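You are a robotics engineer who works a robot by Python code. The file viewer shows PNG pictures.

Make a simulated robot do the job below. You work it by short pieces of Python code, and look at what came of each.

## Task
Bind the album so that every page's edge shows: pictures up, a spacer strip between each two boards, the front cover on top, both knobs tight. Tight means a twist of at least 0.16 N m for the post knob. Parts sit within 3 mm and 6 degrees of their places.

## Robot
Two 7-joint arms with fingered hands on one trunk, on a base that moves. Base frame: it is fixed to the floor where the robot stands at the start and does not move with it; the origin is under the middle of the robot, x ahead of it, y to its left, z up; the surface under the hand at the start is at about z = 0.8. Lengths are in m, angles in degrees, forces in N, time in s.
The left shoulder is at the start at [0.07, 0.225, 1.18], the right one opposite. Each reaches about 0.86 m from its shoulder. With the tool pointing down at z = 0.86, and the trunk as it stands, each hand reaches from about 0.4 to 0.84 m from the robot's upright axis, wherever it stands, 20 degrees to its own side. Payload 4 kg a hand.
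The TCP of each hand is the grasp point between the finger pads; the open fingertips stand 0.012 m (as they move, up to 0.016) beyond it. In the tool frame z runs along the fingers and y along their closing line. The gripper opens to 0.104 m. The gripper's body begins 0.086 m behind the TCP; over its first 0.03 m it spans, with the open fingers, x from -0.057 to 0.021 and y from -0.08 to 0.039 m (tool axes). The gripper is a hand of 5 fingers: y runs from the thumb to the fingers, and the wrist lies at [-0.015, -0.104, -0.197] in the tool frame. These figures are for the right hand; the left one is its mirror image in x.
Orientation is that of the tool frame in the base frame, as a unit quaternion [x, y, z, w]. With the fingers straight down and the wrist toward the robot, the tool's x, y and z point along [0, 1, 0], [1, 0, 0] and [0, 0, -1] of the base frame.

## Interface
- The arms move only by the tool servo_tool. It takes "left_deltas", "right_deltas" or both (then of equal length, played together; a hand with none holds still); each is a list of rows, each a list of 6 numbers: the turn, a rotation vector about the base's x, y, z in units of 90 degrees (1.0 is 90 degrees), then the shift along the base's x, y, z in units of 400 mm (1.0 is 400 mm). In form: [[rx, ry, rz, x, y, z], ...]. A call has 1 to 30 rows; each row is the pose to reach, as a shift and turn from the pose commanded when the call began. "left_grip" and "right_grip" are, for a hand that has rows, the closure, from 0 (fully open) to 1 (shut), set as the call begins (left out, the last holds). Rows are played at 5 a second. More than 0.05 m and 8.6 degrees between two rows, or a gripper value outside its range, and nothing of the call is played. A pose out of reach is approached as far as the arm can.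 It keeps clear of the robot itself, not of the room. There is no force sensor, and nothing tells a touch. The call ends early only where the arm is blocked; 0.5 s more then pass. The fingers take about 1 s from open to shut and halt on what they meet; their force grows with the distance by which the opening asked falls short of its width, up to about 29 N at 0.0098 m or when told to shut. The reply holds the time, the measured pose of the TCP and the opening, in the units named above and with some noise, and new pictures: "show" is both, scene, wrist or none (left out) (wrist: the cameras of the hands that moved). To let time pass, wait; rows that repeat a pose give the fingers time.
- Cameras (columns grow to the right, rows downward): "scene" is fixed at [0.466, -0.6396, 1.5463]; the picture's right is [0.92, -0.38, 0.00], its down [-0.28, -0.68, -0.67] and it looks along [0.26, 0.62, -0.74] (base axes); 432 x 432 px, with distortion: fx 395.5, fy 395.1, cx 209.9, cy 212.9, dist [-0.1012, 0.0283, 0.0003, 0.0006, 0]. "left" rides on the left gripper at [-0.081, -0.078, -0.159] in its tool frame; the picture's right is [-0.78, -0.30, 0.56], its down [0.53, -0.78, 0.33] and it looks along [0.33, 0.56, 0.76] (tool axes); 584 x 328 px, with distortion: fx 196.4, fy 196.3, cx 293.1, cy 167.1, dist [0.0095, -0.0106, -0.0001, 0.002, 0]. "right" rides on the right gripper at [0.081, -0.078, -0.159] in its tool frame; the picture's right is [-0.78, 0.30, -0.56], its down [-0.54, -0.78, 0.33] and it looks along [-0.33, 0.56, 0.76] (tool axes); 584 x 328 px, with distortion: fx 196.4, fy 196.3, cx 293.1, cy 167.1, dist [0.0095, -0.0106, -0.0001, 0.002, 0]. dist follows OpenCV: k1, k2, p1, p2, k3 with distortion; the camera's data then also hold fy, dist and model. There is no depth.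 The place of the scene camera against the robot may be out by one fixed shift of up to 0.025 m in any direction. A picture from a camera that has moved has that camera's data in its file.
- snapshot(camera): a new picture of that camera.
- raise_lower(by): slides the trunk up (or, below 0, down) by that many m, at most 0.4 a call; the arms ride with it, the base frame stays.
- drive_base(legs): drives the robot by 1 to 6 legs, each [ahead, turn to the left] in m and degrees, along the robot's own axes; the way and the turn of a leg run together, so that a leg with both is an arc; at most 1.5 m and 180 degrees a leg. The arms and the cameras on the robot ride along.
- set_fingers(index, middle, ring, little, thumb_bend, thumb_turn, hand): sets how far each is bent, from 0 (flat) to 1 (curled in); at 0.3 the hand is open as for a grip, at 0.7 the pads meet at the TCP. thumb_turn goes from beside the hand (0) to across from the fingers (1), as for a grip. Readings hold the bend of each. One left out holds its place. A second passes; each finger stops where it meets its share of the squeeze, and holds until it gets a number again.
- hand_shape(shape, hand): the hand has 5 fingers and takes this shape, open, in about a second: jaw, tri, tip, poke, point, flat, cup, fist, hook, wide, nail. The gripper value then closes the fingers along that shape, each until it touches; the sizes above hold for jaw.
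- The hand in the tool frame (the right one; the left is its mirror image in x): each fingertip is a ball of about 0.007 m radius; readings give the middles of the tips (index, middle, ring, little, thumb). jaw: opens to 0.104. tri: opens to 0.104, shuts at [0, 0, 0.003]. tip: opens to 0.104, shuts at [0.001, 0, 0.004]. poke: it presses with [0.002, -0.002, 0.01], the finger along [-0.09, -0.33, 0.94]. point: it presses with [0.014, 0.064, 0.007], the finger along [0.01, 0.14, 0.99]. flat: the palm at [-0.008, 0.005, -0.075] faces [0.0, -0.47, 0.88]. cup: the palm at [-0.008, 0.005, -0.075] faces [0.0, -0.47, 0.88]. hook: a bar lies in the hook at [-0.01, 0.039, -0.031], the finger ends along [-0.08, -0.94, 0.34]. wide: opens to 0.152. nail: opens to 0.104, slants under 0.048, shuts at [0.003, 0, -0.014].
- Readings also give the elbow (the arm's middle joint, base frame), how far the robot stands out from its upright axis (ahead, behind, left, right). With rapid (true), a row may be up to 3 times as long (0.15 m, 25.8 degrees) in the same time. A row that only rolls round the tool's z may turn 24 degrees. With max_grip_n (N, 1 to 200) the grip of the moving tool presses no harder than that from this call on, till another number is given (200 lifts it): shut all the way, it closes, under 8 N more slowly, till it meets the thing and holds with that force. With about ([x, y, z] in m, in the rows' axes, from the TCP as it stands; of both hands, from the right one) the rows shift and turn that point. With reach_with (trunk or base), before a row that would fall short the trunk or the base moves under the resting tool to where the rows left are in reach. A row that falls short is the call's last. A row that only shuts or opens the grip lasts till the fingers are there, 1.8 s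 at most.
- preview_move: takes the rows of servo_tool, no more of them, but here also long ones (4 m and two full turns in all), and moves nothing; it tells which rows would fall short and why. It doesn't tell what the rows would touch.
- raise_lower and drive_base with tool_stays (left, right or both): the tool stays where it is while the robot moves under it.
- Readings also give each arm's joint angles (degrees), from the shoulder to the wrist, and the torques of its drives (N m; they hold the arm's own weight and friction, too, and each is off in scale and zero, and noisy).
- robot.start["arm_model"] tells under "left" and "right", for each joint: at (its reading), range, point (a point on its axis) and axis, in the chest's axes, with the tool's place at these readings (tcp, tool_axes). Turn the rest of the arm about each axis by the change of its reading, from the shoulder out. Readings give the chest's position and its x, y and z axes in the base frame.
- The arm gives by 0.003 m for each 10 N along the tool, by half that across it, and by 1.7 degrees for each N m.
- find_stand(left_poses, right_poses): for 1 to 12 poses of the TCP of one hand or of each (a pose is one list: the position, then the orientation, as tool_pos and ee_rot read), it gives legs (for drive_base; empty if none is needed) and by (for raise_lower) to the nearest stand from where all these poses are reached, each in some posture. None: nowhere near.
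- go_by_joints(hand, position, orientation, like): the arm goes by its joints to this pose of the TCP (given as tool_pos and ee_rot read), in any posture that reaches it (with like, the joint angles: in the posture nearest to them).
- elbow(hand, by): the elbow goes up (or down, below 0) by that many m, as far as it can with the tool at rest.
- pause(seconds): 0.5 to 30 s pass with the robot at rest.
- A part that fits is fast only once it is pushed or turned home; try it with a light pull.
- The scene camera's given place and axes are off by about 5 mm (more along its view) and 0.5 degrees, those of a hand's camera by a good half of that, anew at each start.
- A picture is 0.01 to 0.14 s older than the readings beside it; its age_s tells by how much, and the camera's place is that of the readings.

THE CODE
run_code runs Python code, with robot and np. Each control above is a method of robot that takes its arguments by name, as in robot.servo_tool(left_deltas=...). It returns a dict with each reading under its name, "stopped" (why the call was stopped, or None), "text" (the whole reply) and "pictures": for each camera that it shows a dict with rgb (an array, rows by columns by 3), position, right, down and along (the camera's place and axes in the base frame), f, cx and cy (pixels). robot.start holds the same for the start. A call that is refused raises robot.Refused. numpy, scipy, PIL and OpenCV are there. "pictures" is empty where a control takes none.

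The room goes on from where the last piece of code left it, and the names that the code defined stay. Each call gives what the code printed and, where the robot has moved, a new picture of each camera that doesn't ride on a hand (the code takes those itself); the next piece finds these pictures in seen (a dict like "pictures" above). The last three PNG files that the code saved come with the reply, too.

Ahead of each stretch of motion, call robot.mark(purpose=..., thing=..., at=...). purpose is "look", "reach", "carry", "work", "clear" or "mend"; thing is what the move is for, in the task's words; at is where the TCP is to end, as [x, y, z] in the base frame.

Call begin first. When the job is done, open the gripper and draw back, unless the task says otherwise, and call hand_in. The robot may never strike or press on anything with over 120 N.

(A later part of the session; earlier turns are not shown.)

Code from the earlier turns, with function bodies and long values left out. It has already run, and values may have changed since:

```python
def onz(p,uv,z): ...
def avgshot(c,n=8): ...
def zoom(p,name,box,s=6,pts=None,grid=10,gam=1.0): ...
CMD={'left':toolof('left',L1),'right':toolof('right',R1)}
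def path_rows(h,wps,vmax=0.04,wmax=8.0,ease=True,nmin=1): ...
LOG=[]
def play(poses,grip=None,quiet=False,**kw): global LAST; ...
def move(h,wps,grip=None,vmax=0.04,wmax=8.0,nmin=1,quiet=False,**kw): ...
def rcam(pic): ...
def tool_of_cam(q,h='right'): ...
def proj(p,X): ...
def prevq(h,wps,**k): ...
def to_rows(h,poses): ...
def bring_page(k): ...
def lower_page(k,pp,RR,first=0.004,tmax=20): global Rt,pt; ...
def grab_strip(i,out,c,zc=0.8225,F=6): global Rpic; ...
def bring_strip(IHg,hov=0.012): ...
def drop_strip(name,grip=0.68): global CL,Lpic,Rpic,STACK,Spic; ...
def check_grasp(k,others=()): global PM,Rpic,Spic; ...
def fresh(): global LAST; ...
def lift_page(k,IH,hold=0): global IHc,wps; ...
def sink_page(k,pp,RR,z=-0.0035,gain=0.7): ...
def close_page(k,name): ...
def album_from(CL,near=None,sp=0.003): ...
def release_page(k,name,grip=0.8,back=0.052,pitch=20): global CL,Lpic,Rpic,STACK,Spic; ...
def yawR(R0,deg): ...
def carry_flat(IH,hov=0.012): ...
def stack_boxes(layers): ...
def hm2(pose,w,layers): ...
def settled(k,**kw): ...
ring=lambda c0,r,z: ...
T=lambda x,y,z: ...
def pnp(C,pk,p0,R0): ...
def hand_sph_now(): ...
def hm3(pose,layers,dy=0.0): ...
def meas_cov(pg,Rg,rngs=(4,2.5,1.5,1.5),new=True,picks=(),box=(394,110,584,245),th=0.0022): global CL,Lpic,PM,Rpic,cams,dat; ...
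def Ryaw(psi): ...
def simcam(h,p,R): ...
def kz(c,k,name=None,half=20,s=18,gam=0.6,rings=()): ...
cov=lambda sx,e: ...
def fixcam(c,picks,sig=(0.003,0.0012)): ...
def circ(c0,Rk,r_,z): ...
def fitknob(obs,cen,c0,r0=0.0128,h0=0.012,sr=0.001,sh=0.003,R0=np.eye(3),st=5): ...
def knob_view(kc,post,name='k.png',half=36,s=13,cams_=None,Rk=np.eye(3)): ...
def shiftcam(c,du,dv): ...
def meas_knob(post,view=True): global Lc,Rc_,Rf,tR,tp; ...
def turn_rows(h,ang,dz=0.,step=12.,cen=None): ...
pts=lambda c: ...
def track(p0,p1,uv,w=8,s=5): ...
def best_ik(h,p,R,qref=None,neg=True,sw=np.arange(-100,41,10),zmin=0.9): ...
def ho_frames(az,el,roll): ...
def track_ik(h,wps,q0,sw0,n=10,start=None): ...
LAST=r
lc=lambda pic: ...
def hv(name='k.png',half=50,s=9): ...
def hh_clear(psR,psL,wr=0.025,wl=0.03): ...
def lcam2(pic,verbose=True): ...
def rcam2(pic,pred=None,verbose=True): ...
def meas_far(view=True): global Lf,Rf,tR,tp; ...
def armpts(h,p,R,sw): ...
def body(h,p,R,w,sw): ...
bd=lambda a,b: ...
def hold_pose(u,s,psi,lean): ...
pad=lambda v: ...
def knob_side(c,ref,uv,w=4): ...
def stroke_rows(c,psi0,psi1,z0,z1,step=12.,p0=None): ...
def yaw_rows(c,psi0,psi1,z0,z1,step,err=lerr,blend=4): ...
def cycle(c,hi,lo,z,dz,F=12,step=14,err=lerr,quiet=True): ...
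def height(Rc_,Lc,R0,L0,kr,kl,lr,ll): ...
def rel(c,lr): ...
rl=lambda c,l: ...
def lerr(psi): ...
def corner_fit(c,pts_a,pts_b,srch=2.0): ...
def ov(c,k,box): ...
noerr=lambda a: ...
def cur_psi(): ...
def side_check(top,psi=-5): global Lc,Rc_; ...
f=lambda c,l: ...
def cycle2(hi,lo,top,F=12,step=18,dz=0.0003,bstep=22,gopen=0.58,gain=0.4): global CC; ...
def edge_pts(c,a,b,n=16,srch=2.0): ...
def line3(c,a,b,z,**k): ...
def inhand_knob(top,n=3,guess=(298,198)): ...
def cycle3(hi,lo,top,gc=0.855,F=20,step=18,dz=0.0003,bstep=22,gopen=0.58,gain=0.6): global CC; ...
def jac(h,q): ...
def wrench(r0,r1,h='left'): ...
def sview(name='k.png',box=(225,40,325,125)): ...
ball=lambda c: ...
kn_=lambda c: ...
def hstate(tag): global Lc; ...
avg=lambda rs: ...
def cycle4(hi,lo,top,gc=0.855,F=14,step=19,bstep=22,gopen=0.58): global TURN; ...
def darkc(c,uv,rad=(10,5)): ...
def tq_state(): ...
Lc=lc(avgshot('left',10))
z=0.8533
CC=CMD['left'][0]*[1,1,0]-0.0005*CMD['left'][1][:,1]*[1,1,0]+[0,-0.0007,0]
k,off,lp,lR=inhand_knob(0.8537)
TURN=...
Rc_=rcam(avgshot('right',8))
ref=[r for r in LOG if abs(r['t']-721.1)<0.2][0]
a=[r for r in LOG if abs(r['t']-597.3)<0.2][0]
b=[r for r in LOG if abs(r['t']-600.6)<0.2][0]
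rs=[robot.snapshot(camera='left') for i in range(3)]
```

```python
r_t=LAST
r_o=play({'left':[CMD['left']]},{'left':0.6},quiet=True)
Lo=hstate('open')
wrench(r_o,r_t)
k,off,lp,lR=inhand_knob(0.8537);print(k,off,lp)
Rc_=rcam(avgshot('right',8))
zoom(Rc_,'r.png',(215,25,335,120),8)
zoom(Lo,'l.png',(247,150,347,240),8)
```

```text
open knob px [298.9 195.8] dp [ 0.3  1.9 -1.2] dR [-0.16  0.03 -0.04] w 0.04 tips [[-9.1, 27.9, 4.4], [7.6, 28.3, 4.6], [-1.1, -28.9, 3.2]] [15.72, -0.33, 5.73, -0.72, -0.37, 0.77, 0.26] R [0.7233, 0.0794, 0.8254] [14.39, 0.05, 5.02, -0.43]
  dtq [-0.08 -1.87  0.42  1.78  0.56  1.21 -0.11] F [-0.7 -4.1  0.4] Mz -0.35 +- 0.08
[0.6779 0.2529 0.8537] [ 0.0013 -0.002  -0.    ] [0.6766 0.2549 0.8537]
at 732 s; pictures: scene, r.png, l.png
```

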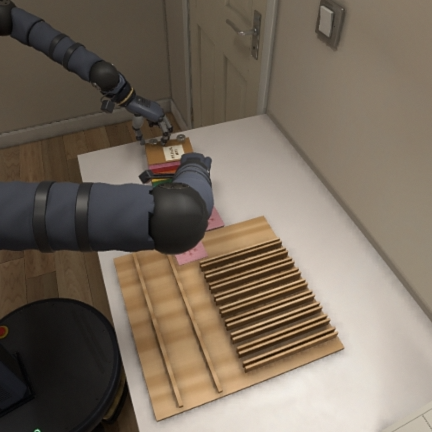

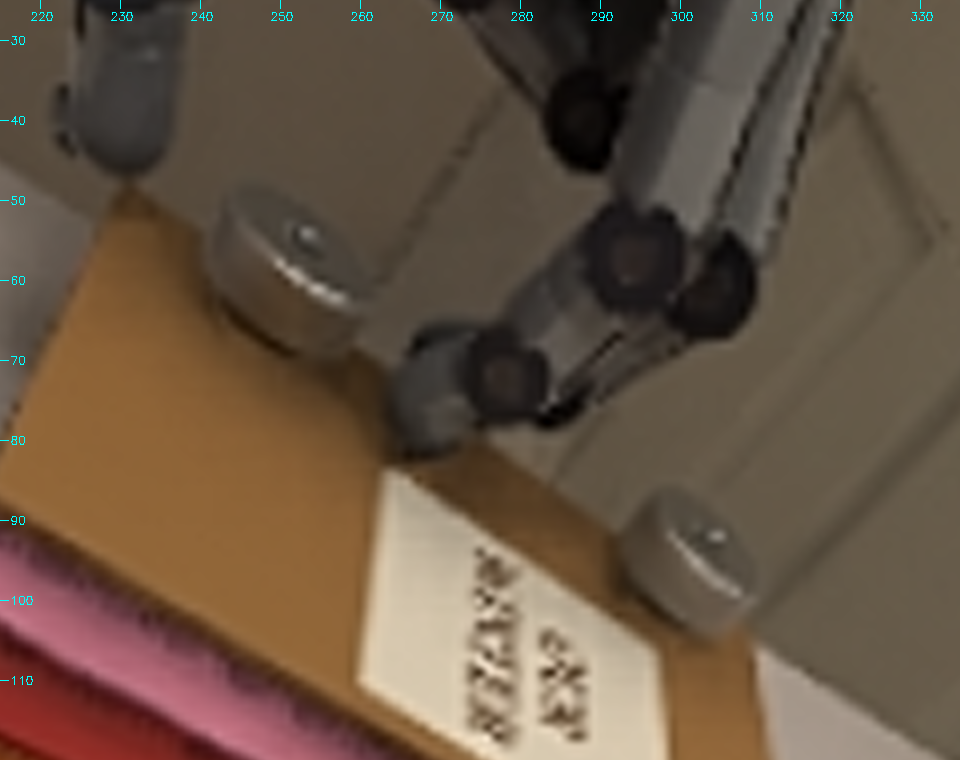

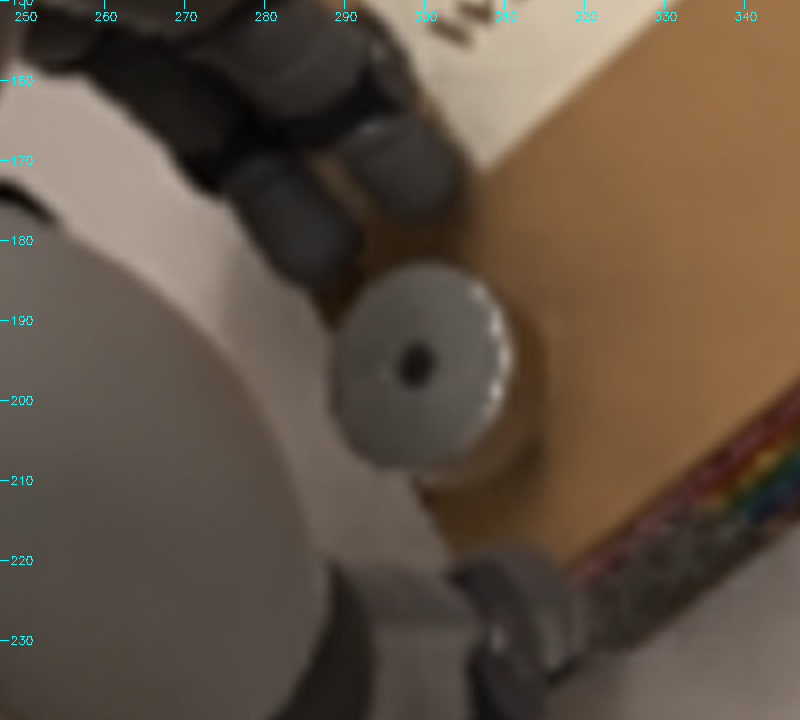

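```python
z=0.8537
CC=CMD['left'][0]*[1,1,0]-0.0005*CMD['left'][1][:,1]*[1,1,0]+[0.001,-0.001,0]
r=play({'left':yaw_rows(CC,cur_psi(),20,CMD['left'][0][2],z,14,noerr,blend=1.5)},quiet=True)
Lo=hstate('open');r_o=LAST
k,off,lp,lR=inhand_knob(0.8537);print(k,off,lp,'tool',lR.T@off)
```

```text
open knob px [298.6 199.7] dp [ 0.6 -0.3  0.1] dR [-0.25  0.04  0.04] w 0.04 tips [[-9.1, 27.9, 4.4], [7.6, 28.3, 4.6], [-1.1, -28.9, 3.2]] [16.35, -0.74, 5.56, -0.35, -0.79, 0.03, 0.21] R [0.7232, 0.0828, 0.8235] [14.27, -0.03, 5.05, -0.4]
[0.6773 0.2553 0.8537] [-0.0009  0.0009 -0.    ] [0.6783 0.2544 0.8557] tool [ 0.0012 -0.0006 -0.    ]
at 734 s; pictures: scene
```

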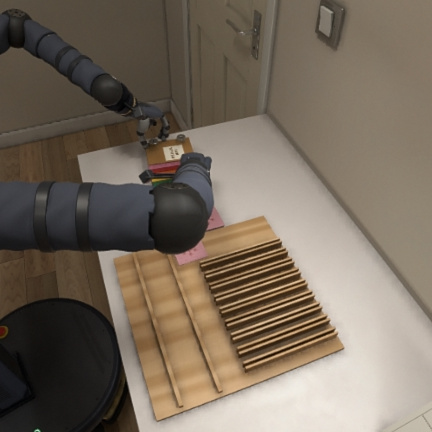

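```python
r_c=play({'left':[CMD['left']]},{'left':0.9},max_grip_n=24,quiet=True)
hstate('closed')
for a in (10,8,8):
    r=play({'left':turn_rows('left',-a,step=8)},quiet=True);TURN+=a
    hstate('psi %.0f'%cur_psi());x=wrench(r_o,r)
    if r['left_joint torques'][6]<-0.04 or r['left_fingertips'][4][0]<-0.0045: break
```

```text
closed knob px [297.3 196.7] dp [ 1.9  1.6 -0.7] dR [-0.25  0.04  0.04] w 0.0203 tips [[-7.9, 15.2, 2.5], [8.4, 16.5, 2.9], [-1.5, -16.2, 1.7]] [17.61, 0.17, 5.94, -0.66, -1.08, -0.05, 0.21] R [0.7237, 0.0809, 0.8244] [13.71, 0.48, 4.06, -0.06]
psi 10 knob px [298.3 196.3] dp [ 1.8  0.7 -0.9] dR [-0.16 -0.01  0.14] w 0.0201 tips [[-7.9, 16.2, 2.8], [9.0, 14.9, 3.2], [-3.1, -15.8, 2.1]] [16.57, -0.33, 5.72, 0.45, -0.93, 0.41, 0.1] R [0.7233, 0.0807, 0.8245] [13.75, 0.47, 4.3, -0.07]
  dtq [ 0.22  0.41  0.16  0.8  -0.14  0.38 -0.11] F [-0.3 -0.5  0.8] Mz -0.18 +- 0.08
psi 2 knob px [299.1 195.6] dp [ 2.1  3.8 -0.5] dR [ 0.08 -0.08  0.27] w 0.0196 tips [[-7.7, 17.4, 4.6], [8.9, 14.3, 1.8], [1.2, -14.8, 1.8]] [15.99, -1.87, 6.24, 0.64, -0.71, 1.47, 0.17] R [0.7231, 0.081, 0.825] [14.16, 0.09, 4.71, 0.25]
  dtq [-0.36 -1.13  0.68  0.99  0.08  1.44 -0.04] F [ 2.4 -4.1 -1.5] Mz -0.28 +- 0.08
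psi -6 knob px [299.8 195.2] dp [ 1.4  4.1 -0.5] dR [ 0.08 -0.09  0.57] w 0.0194 tips [[-7.7, 17.4, 4.6], [8.5, 13.8, 2.6], [1.2, -14.8, 1.8]] [16.57, -2.99, 6.72, 1.72, -0.32, 2.33, 0.16] R [0.7232, 0.0807, 0.8248] [14.47, -0.15, 5.07, 0.07]
  dtq [ 0.22 -2.25  1.16  2.07  0.47  2.3  -0.05] F [ 1.7 -6.8 -0.3] Mz -0.42 +- 0.08
at 738 s; pictures: scene
```

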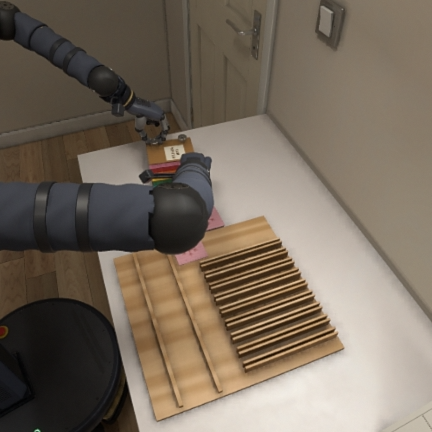

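```python
r_t=LAST
robot.mark(purpose='clear',thing='near post knob',at=list(CMD['left'][0]))
r_o=play({'left':[CMD['left']]},{'left':0.58},quiet=True)
Lo=hstate('open');wrench(r_o,r_t)
for r in LOG:
    if 593<r['t']<601: print(r['t'],r['right_tool_pos'],r['right_ee_rot'],r['left_tool_pos'])
pts=[proj(Lo,np.array([0.757,0.238,0.8537])),proj(Lo,np.array([0.678,0.254,0.8537]))]
print(pts)
zoom(Lo,'l.png',(200,60,440,260),4,pts=None)
```

```text
open knob px [298.1 196.6] dp [2.  0.2 0.7] dR [-0.09 -0.08  0.25] w 0.0438 tips [[-7.9, 28.6, 3.6], [8.8, 29.5, 3.9], [-0.7, -30.0, 2.9]] [15.6, -0.18, 5.72, -0.56, -0.61, 0.56, 0.24] R [0.7222, 0.0805, 0.8233] [14.44, -0.25, 5.01, -0.3]
  dtq [ 0.97 -2.81  1.    2.28  0.29  1.77 -0.08] F [ 0.5 -5.7  1.1] Mz -0.40 +- 0.08
593.7 [0.7238, 0.0798, 0.8258] [0.188, 0.973, 0.129, 0.025] [0.7538, 0.2365, 0.8524]
594.8 [0.724, 0.0802, 0.8256] [0.188, 0.973, 0.129, 0.025] [0.753, 0.2375, 0.8531]
596.1 [0.7229, 0.0809, 0.8253] [0.188, 0.973, 0.129, 0.025] [0.7542, 0.2391, 0.8532]
597.3 [0.7231, 0.0807, 0.825] [0.188, 0.973, 0.13, 0.025] [0.7543, 0.2365, 0.8536]
600.6 [0.7227, 0.081, 0.8255] [0.188, 0.973, 0.13, 0.024] [0.7546, 0.238, 0.8551]
[array([[283.8002, 136.4838]]), array([[299.8407, 199.4149]])]
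at 740 s; pictures: scene, l.png
```

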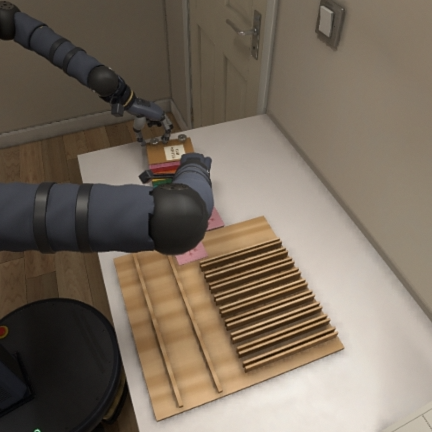

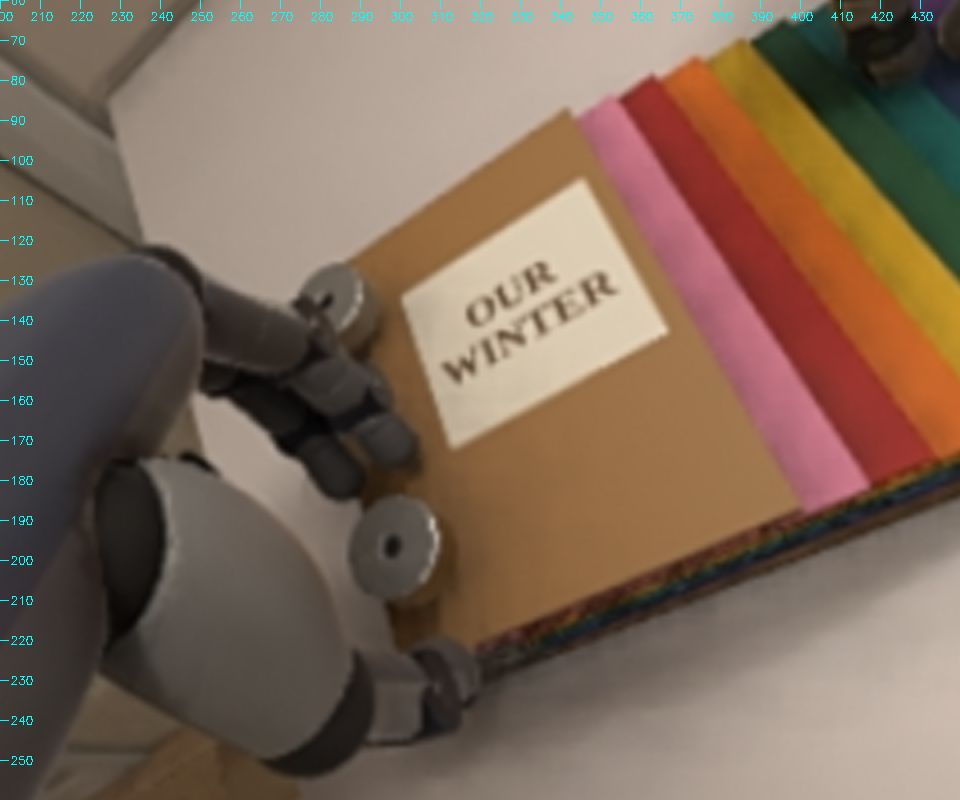

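```python
kn=onz(Lo,[darkc(Lo,(298,197),(7,7))],0.8537)[0];kf=onz(Lo,[(281.0,135.0)],0.8537)[0];print(kn,kf,kf-kn,np.linalg.norm(kf-kn))
tgt=np.r_[(CC+(kf-kn))[:2],0.8537]+0.0005*Ryaw(16)[:,1]*[1,1,0];print(tgt,CC)
tgt[:2]=0.5*(tgt[:2]+np.array([0.7545,0.2385]))
p0=CMD['left'][0]
ps=path_rows('left',[(p0+[0,0,0.030],Ryaw(-3)),(tgt+[0,0,0.030],Ryaw(16)),(tgt+[0,0,0.016],Ryaw(16))],vmax=0.022)
print(len(ps),[p.round(4).tolist() for p,_ in ps]);print(hh_clear([CMD['right']],ps))
```

```text
[0.6816 0.2544 0.8537] [0.762  0.2402 0.8537] [ 0.0804 -0.0142  0.    ] 0.08167862172866615
[0.7581 0.2386 0.8537] [0.6772 0.2526 0.    ]
7 [[0.6777, 0.2528, 0.8632], [0.6814, 0.2521, 0.8813], [0.6998, 0.2488, 0.8837], [0.7186, 0.2454, 0.8837], [0.7374, 0.242, 0.8837], [0.7547, 0.2388, 0.879], [0.7563, 0.2385, 0.8697]]
[0.114 0.118 0.115 0.114 0.108 0.102 0.101]
at 740 s; pictures: none, as the robot has not moved
```

```python
robot.mark(purpose='reach',thing='far post knob',at=list(tgt))
r=play({'left':ps})
c=lc(avgshot('left',6));lp,lR=tool_of_cam(c,'left');g=proj(c,np.r_[tgt[:2],0.8537])[0];u=darkc(c,g,(8,8));k=onz(c,[u],0.8537)[0]
print(g,u,k,lp,(k-lp)[:2]*1e3,CMD['left'][0])
zoom(c,'l.png',(257,150,357,240),8,pts=None)
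```

```text
t 741.5 stopped=None
 left p=[0.7571 0.2398 0.8709] dp=[0.8 1.3 1.2] dR=[ 0.07  0.09 -0.31] w=0.0438 q=[86.0, 25.9, -104.2, 85.1, 49.7, -61.7, 79.0] elbow=[0.4396, 0.4339, 1.155]
[309.1741 201.1837] [308.5201 198.5239] [0.7592 0.2389 0.8537] [0.756  0.2403 0.8716] [ 3.2456 -1.3426] [0.7563 0.2385 0.8697]
at 741 s; pictures: scene, l.png
```

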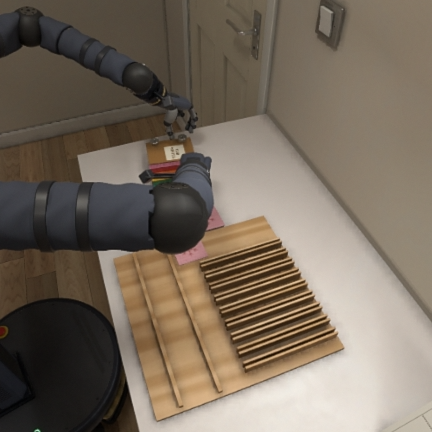

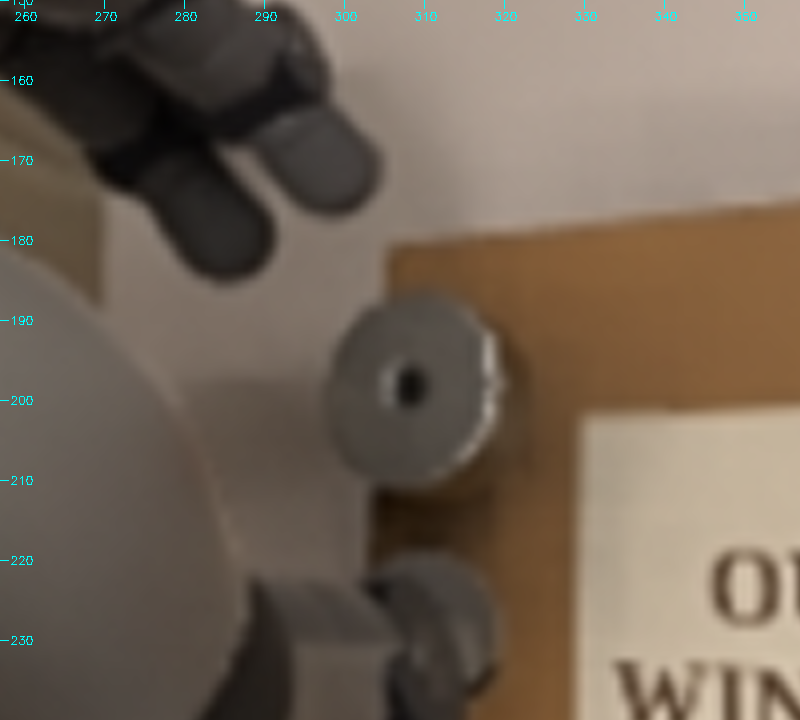

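```python
tgt=np.r_[CMD['left'][0][:2]+[0.0020,-0.0013],0.8537]
r=move('left',[(tgt,Ryaw(16))],vmax=0.01,nmin=2)
Lo=hstate('open');r_o=LAST
k,off,lp,lR=inhand_knob(0.8537);print(k,off,lp,'tool',lR.T@off)
```

```text
t 742.6 stopped=None
 left p=[0.7599 0.2411 0.8517] dp=[ 1.6  3.9 -2. ] dR=[ 0.09 -0.07 -0.31] w=0.0438 q=[85.1, 24.8, -105.8, 83.4, 48.9, -59.8, 80.0] elbow=[0.4429, 0.432, 1.149]
open knob px [298.5 197.8] dp [ 1.6  3.9 -2. ] dR [ 0.09 -0.07 -0.31] w 0.0438 tips [[-7.9, 28.6, 3.6], [8.8, 29.5, 3.9], [-0.7, -30.0, 2.9]] [18.42, -1.37, 5.56, -1.16, -0.93, 0.46, 0.24] R [0.7236, 0.0828, 0.8239] [13.9, 0.69, 4.3, -0.15]
[0.7582 0.2399 0.8537] [ 0.0008  0.0004 -0.    ] [0.7574 0.2395 0.8548] tool [0.0001 0.0009 0.    ]
at 743 s; pictures: scene
```

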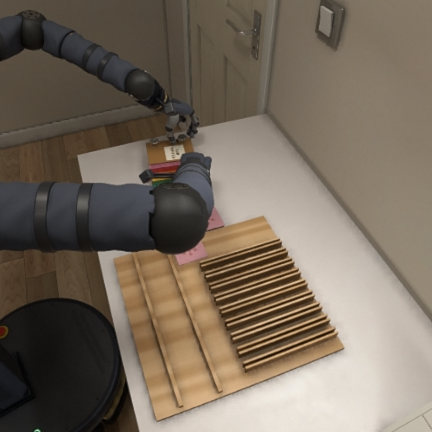

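```python
robot.mark(purpose='work',thing='far post knob',at=list(tgt))
r_c=play({'left':[CMD['left']]},{'left':0.9},max_grip_n=24,quiet=True)
hstate('closed')
for a in (12,8,8):
    r=play({'left':turn_rows('left',-a,step=8)},quiet=True)
    hstate('psi %.0f'%cur_psi());x=wrench(r_o,r)
    if x[5]<-0.31 or r['left_fingertips'][4][0]<-0.0045: break
```

```text
closed knob px [298.4 196.4] dp [0.5 1.9 0.3] dR [ 0.09 -0.07 -0.31] w 0.0198 tips [[-7.5, 17.6, 4.4], [8.1, 14.9, 1.3], [0.1, -15.3, 2.4]] [20.14, -0.7, 6.05, -1.4, -1.15, 0.51, 0.25] R [0.7224, 0.0819, 0.8245] [13.94, 0.66, 4.86, -0.26]
psi 4 knob px [298.5 195.6] dp [ 1.7  2.9 -0.6] dR [ 0.01 -0.16  0.3 ] w 0.019 tips [[-8.8, 17.1, 4.1], [9.8, 14.3, 2.0], [-2.1, -15.0, 2.6]] [19.41, -1.98, 6.34, 0.33, -0.62, 1.52, 0.3] R [0.7225, 0.0816, 0.8246] [13.81, -0.55, 4.94, -0.03]
  dtq [ 0.99 -0.61  0.78  1.49  0.31  1.06  0.06] F [-0.2 -2.9  1.6] Mz -0.09 +- 0.08
psi -4 knob px [298.6 195. ] dp [ 3.2  3.5 -0.2] dR [-0.17 -0.16  0.03] w 0.0183 tips [[-8.8, 17.1, 4.1], [10.2, 13.0, 2.3], [-4.5, -15.2, 2.0]] [18.36, -3.21, 6.01, 0.33, -0.16, 1.66, 0.13] R [0.7226, 0.0814, 0.8243] [13.95, -0.88, 5.37, -0.18]
  dtq [-0.06 -1.84  0.45  1.49  0.77  1.2  -0.11] F [-0.6 -3.8  0.1] Mz -0.32 +- 0.08
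at 747 s; pictures: scene
```

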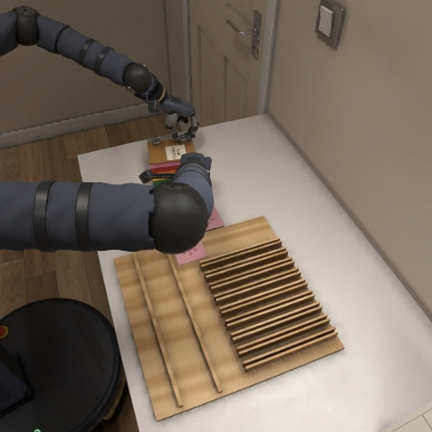

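```python
r_t=LAST
robot.mark(purpose='clear',thing='far post knob',at=list(CMD['left'][0]))
r_o=play({'left':[CMD['left']]},{'left':0.55},quiet=True)
Lo=hstate('open');wrench(r_o,r_t)
print(LAST['text'])
print(CMD)
Rc_=rcam(avgshot('right',8))
zoom(Rc_,'r.png',(0,0,584,328),2)
zoom(Lo,'l.png',(0,0,584,328),2)
```

```text
open knob px [298.4 195. ] dp [2.2 1.  0.8] dR [-0.09 -0.24 -0.21] w 0.0464 tips [[-8.5, 29.8, 4.2], [9.1, 29.3, 3.9], [0.2, -32.8, 2.7]] [18.74, -0.3, 5.61, -1.23, -0.55, 0.69, 0.24] R [0.7224, 0.0816, 0.8241] [13.75, 0.19, 5.06, -0.26]
  dtq [-0.38 -2.91  0.4   1.56  0.39  0.97 -0.11] F [ 0.5 -4.  -0.9] Mz -0.32 +- 0.08
t: 748.2
left_tool_pos: [0.7605, 0.2382, 0.8545]
left_ee_rot: [0.733, 0.681, 0.001, 0.002]
left_grip_width: 0.0464
left_shape: tri
left_bend: [0.52, 0.52, 0.96, 0.97, 0.53, 1.0]
left_fingertips: [[-0.0085, 0.0298, 0.0042], [0.0091, 0.0293, 0.0039], [0.0263, -0.0068, -0.0572], [0.0367, -0.008, -0.0637], [0.0002, -0.0328, 0.0027]]
left_joint angles: [86.1, 28.5, -107.5, 82.7, 56.4, -44.7, 57.4]
left_joint torques: [18.74, -0.3, 5.61, -1.23, -0.55, 0.69, 0.24]
left_elbow: [0.4333, 0.444, 1.1552]
right_tool_pos: [0.7224, 0.0816, 0.8241]
right_ee_rot: [0.186, 0.973, 0.131, 0.025]
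right_grip_width: 0.0022
right_shape: tip
right_bend: [0.67, 0.93, 0.95, 0.96, 0.69, 1.0]
right_fingertips: [[0.0017, 0.0083, 0.0038], [-0.0076, -0.0022, -0.0464], [-0.0247, -0.0068, -0.0556], [-0.0357, -0.0074, -0.0623], [0.0003, -0.0083, 0.0027]]
right_joint angles: [86.5, 34.4, -120.7, 90.0, 79.0, -5.2, 8.2]
right_joint torques: [13.75, 0.19, 5.06, -0.26, -0.25, 0.09, -0.11]
right_elbow: [0.5695, -0.3022, 1.1532]
left joints allow a turn about the tool's z of: [20.0, -110.0]
trunk travel left (down, up): [-0.675, 0.265]
robot x, y, heading: [0.1455, 0.0186, 11.7]
stands out: [0.716, 0.27, 0.442, 0.477]
chest position: [0.1453, 0.0142, 1.181]
chest axes: [[0.9792, 0.2027, 0.0005], [-0.2027, 0.9792, 0.0], [-0.0004, -0.0001, 1.0]]
{'left': (array([0.7583, 0.2372, 0.8537]), array([[ 0.0698,  0.9976,  0.    ],
       [ 0.9976, -0.0698,  0.    ],
       [ 0.    ,  0.    , -1.    ]])), 'right': (array([0.7229, 0.08  , 0.8203]), array([[-0.9272,  0.3618,  0.097 ],
       [ 0.3746,  0.8956,  0.24  ],
       [ 0.    ,  0.2588, -0.9659]]))}
at 748 s; pictures: scene, r.png, l.png
```

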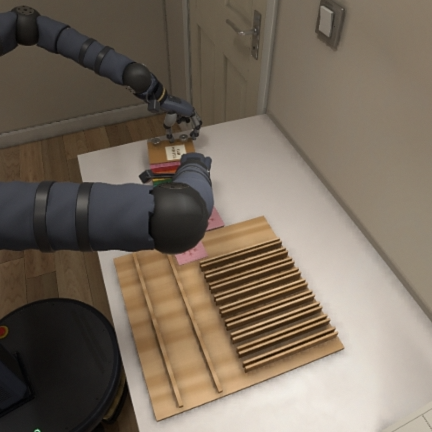

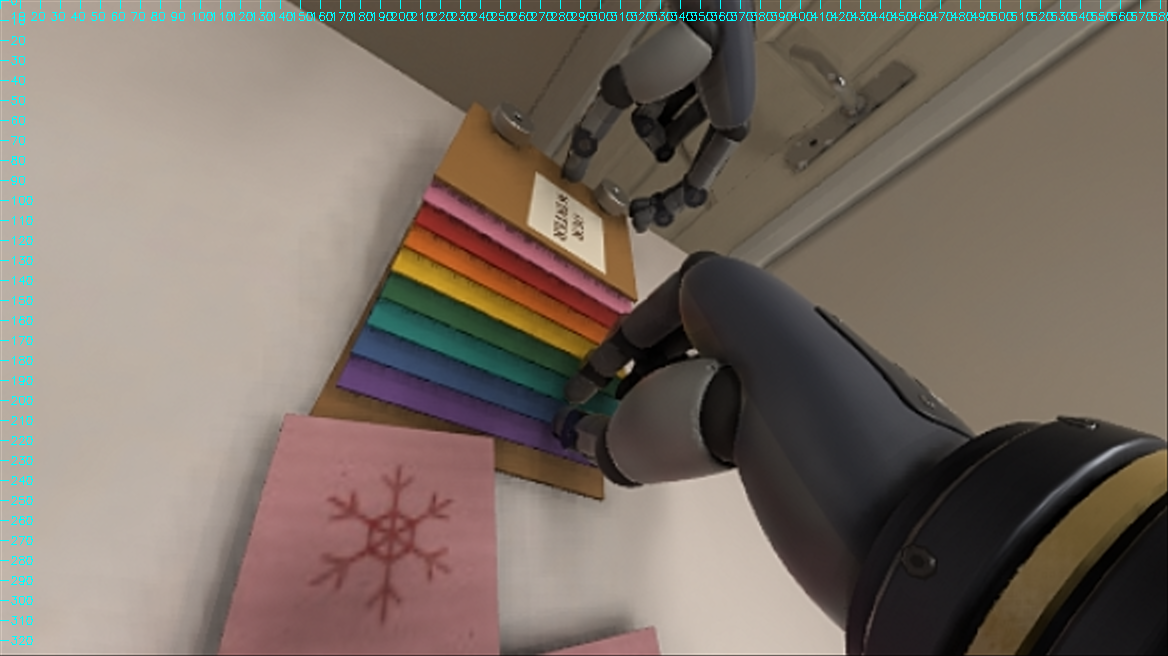

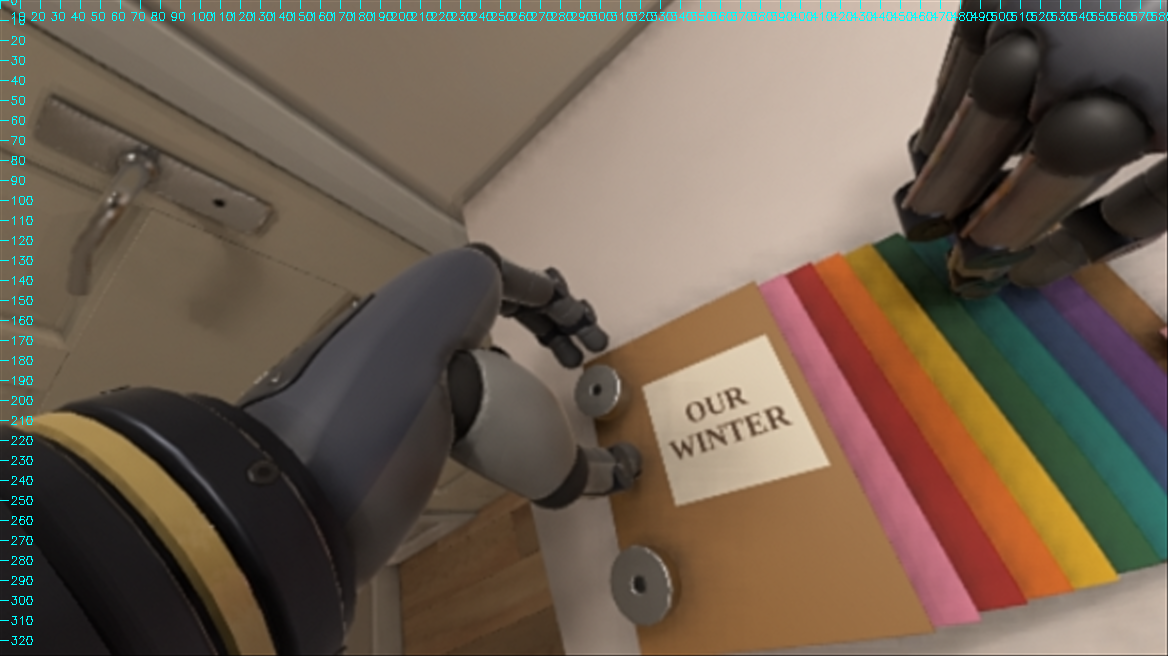

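```python
pR,RR_=CMD['right'];pL,RL_=CMD['left']
RR2=Ryaw(35)
wR=[(pR+[0,0,0.06],RR_),(np.array([0.62,-0.03,0.97]),RR2)]
wL=[(pL+[0,0,0.06],RL_),(np.array([0.66,0.29,0.97]),Ryaw(0))]
print(prevq('right',wR));print(prevq('left',wL))
a=path_rows('right',wR);b=path_rows('left',wL);print(hh_clear(a,b))
r=robot.preview_move(right_deltas=to_rows('right',a),left_deltas=to_rows('left',b+[b[-1]]*(len(a)-len(b))) if len(a)>=len(b) else to_rows('left',b[:len(a)]));print(r['text'])
```

```text
(True, 7, 'every row is in reach')
(True, 6, 'every row is in reach')
[0.105 0.11  0.13  0.154 0.165 0.172 0.174]
every row is in reach
left fingertips at the last pose, as now bent (base frame): [[0.691, 0.282, 0.966], [0.691, 0.3, 0.966], [0.654, 0.317, 1.027], [0.653, 0.329, 1.034], [0.629, 0.291, 0.967]]
right fingertips at the last pose, as now bent (base frame): [[0.627, -0.024, 0.966], [0.622, -0.038, 1.017], [0.629, -0.054, 1.025], [0.634, -0.064, 1.032], [0.613, -0.035, 0.967]]
at 748 s; pictures: scene
```

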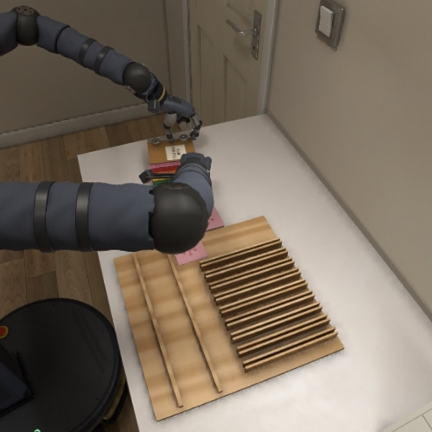

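```python
robot.mark(purpose='clear',thing='bound album',at=list(pR+[0,0,0.06]))
a=path_rows('right',[(pR+[0,0,0.06],RR_)],vmax=0.02);b=path_rows('left',[(pL+[0,0,0.06],RL_)],vmax=0.02)
r=play({'right':a,'left':b})
Lc=lc(avgshot('left',8));Rc_=rcam(avgshot('right',8))
zoom(Rc_,'r.png',(150,20,430,300),4)
zoom(Lc,'l.png',(270,90,584,328),4)
```

```text
t 749.7 stopped=None
 right p=[0.7242 0.0791 0.8816] dp=[ 1.3 -0.9  1.3] dR=[-0.01  0.07  0.27] w=0.0041 q=[89.9, 38.1, -114.9, 95.0, 84.7, -13.1, 3.5] elbow=[0.5642, -0.3227, 1.1759]
 left p=[0.7602 0.2386 0.914 ] dp=[1.9 1.4 0.3] dR=[-0.17 -0.16 -0.13] w=0.0464 q=[91.1, 30.6, -104.7, 86.5, 61.6, -49.8, 54.2] elbow=[0.4264, 0.4564, 1.1832]
at 750 s; pictures: scene, r.png, l.png
```

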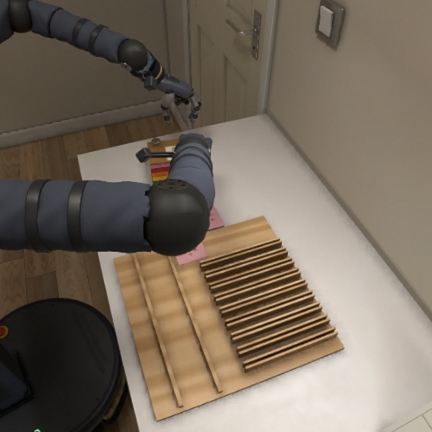

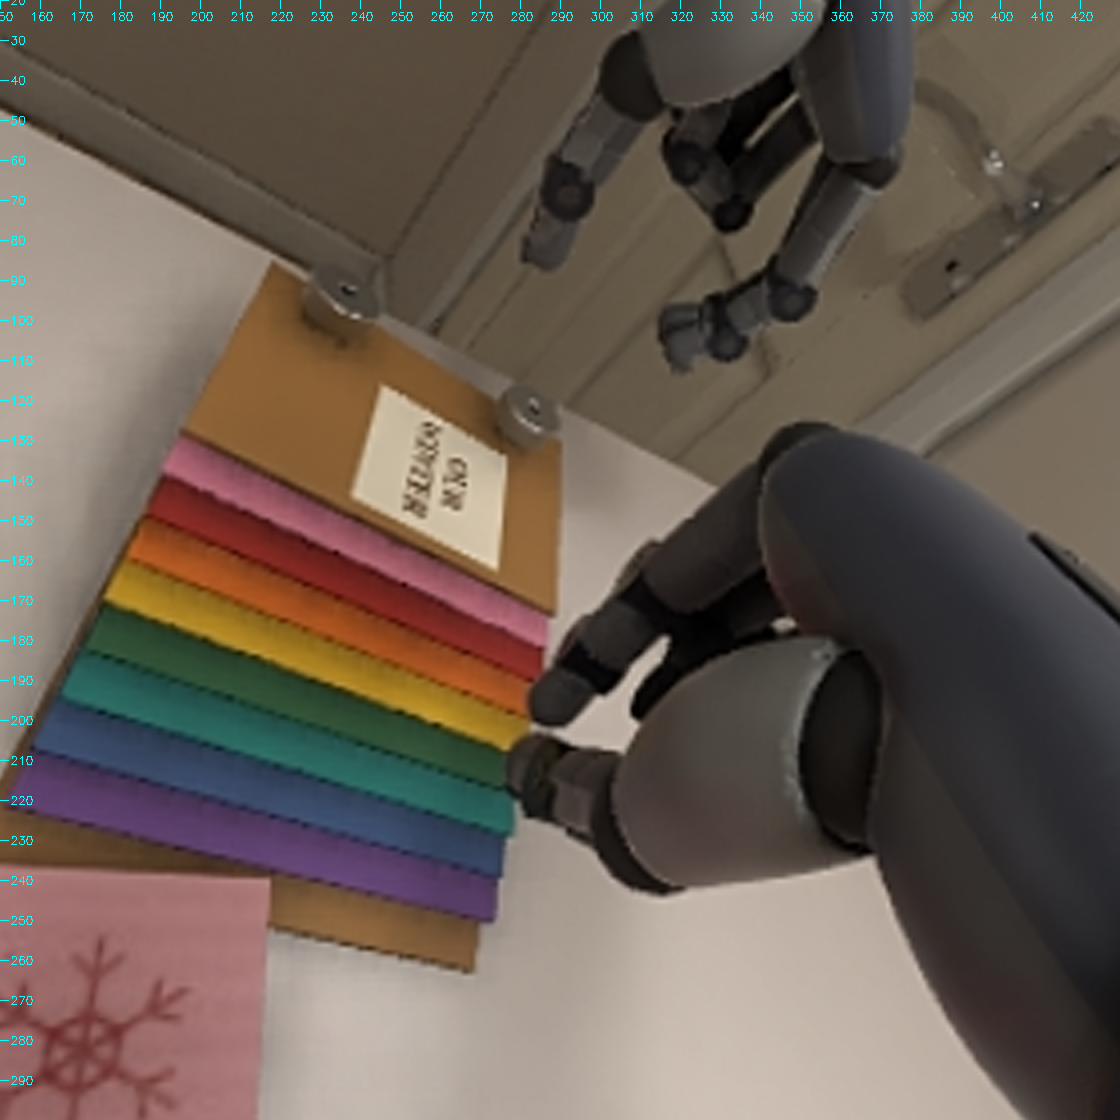

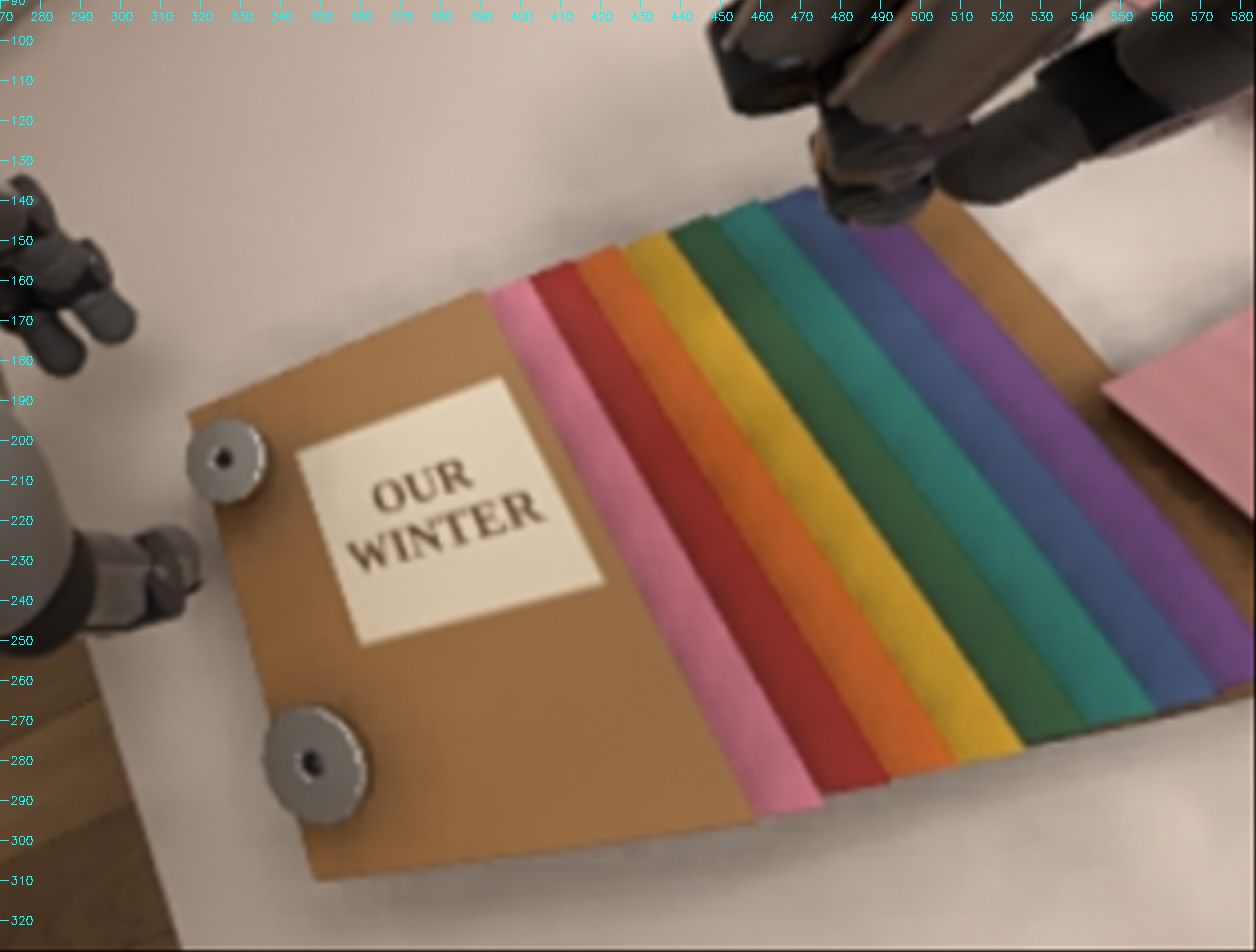

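```python
robot.mark(purpose='clear',thing='bound album',at=[0.60,-0.05,0.98])
a=path_rows('right',[(np.array([0.60,-0.05,0.98]),RR2)],vmax=0.035,wmax=7);b=path_rows('left',[(np.array([0.65,0.29,0.98]),Ryaw(0))],vmax=0.025)
print(hh_clear(a,b))
r=play({'right':a,'left':b},{'right':0.0,'left':0.0},max_grip_n=200)
Lc=lc(avgshot('left',8));Rc_=rcam(avgshot('right',8));Sc=avgshot('scene',6)
zoom(Rc_,'r.png',(0,0,584,328),2)
zoom(Lc,'l.png',(250,40,584,328),4)
zoom(Sc,'s.png',(100,100,280,280),6)
```

```text
[0.117 0.129 0.145 0.163 0.181 0.191 0.197]
t 752.3 stopped=None
 right p=[ 0.6024 -0.0502  0.9822] dp=[ 2.4 -0.2  2.2] dR=[-0.11 -0.2  -0.03] w=0.0959 q=[98.1, 61.1, -101.7, 136.5, 57.1, -63.0, 61.3] elbow=[0.4866, -0.43, 1.2107]
 left p=[0.653  0.2904 0.9795] dp=[ 3.   0.4 -0.5] dR=[-0.24  0.08 -0.32] w=0.1030 q=[99.1, 50.5, -103.5, 113.4, 60.8, -60.0, 61.1] elbow=[0.3375, 0.5306, 1.2209]
at 757 s; pictures: scene, r.png, l.png, s.png
```

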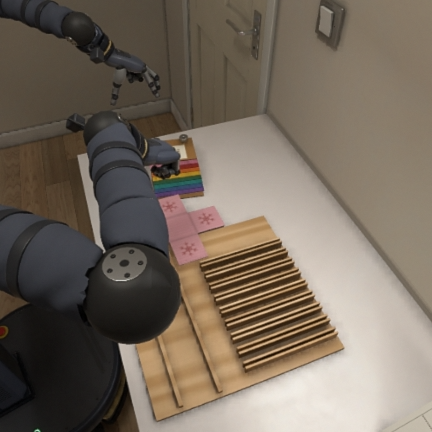

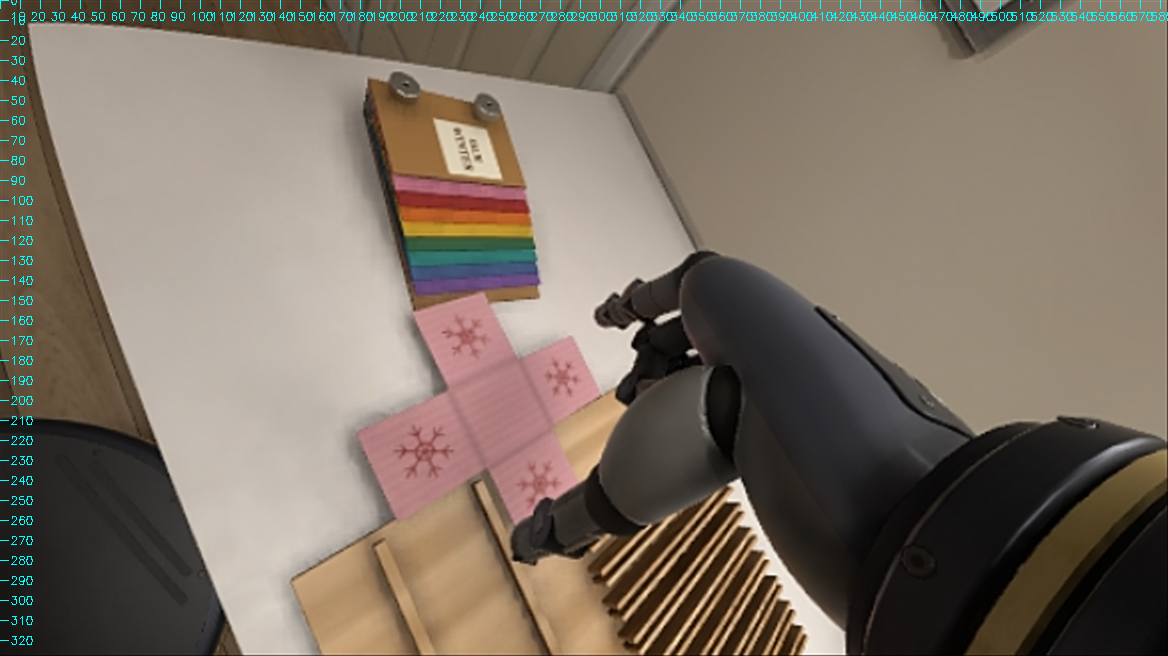

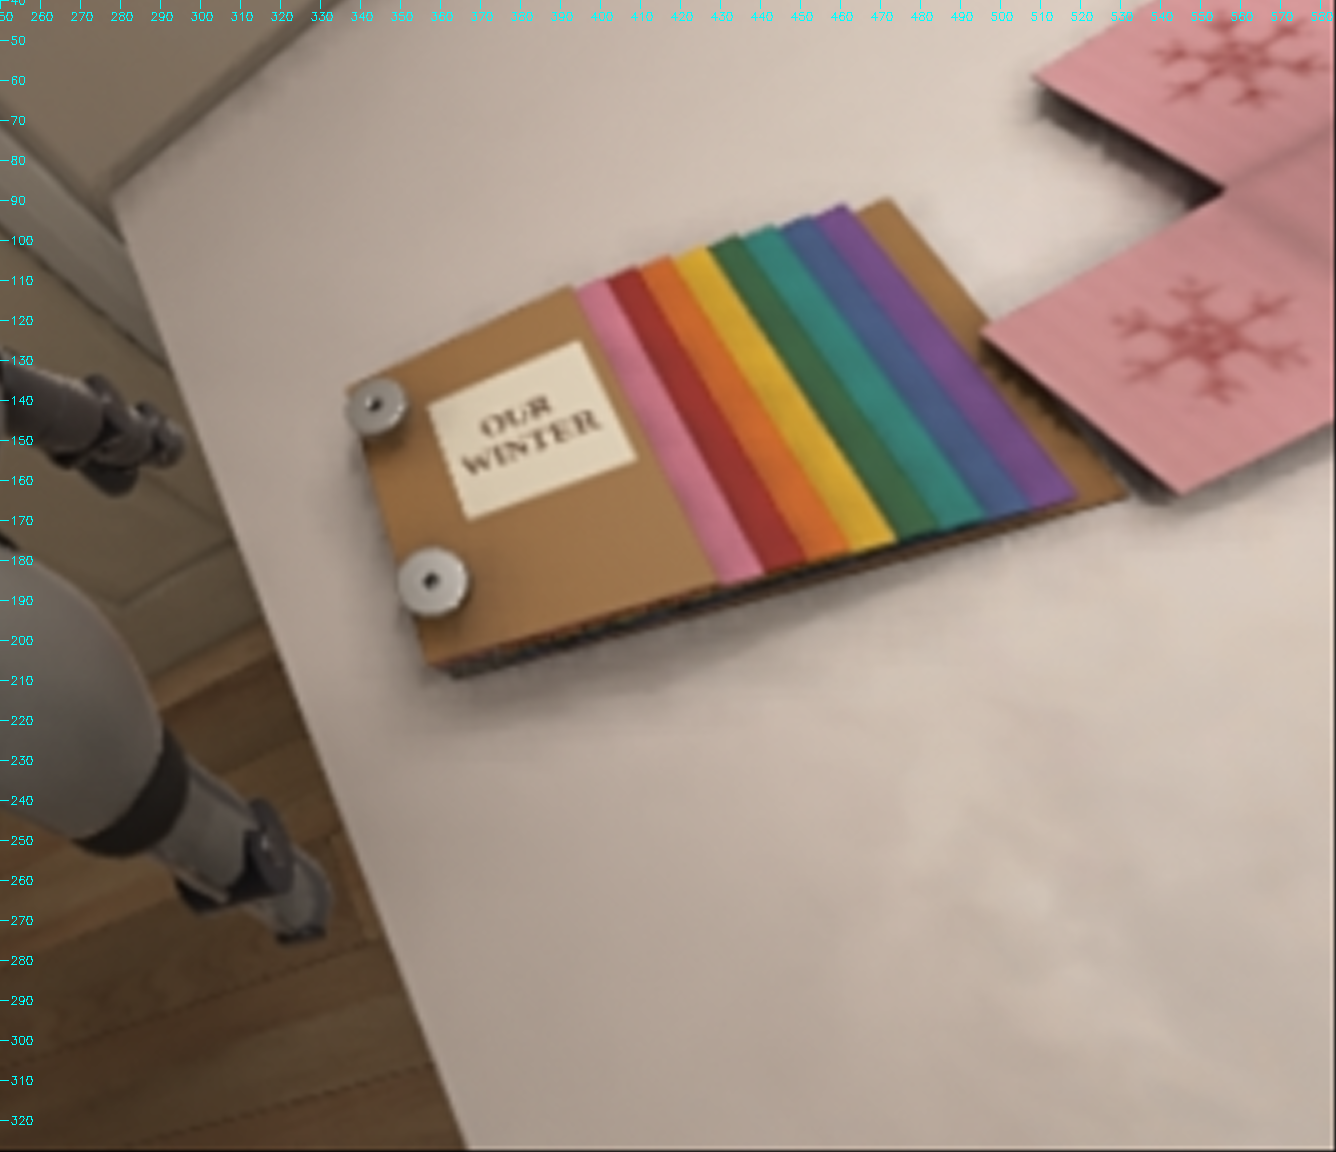

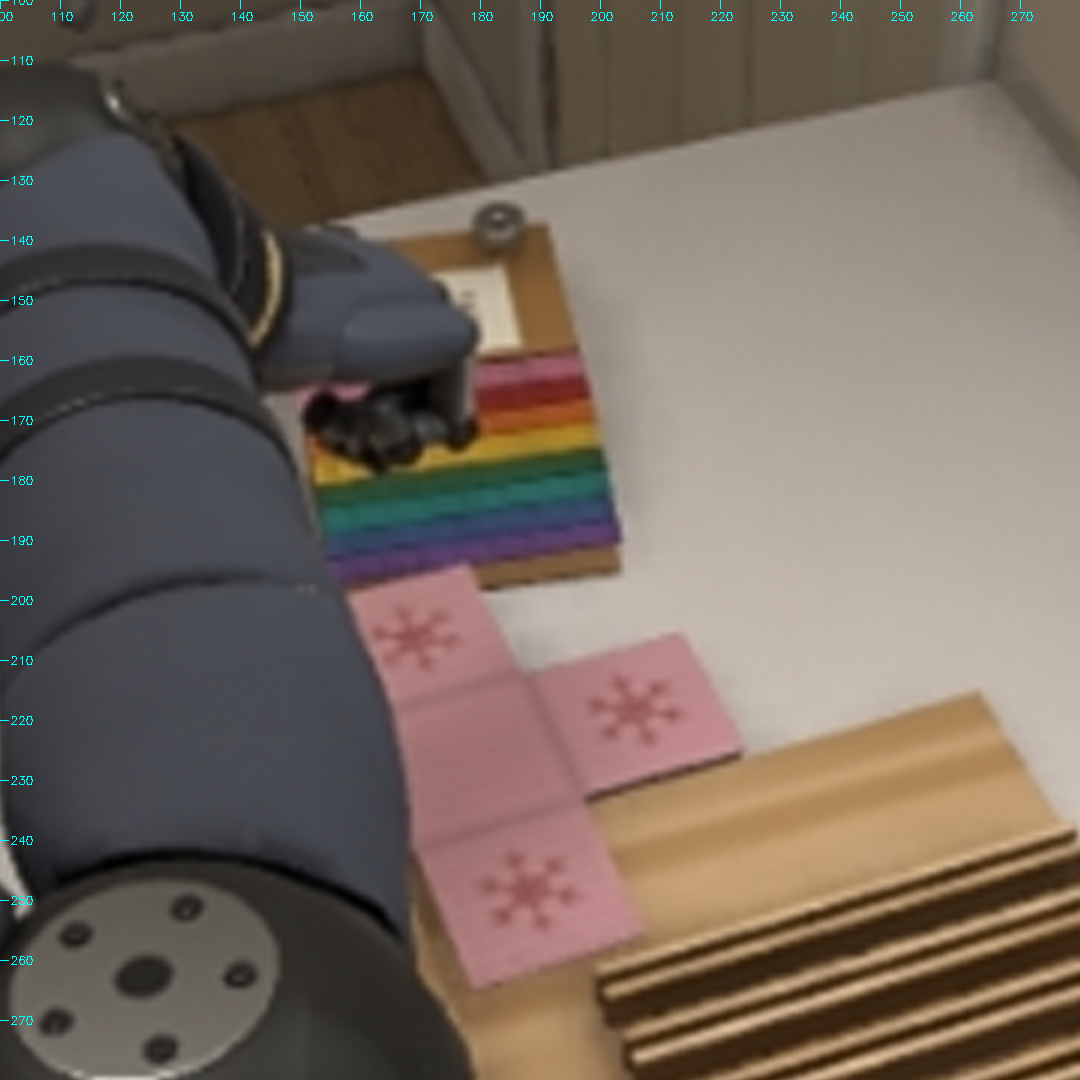

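```python
S0=robot.start['pictures']['scene']
zoom(S0,'s0.png',(100,100,280,280),6)
zoom(Sc,'s.png',(100,100,280,280),6)
```

```text
at 757 s; pictures: s0.png, s.png
```

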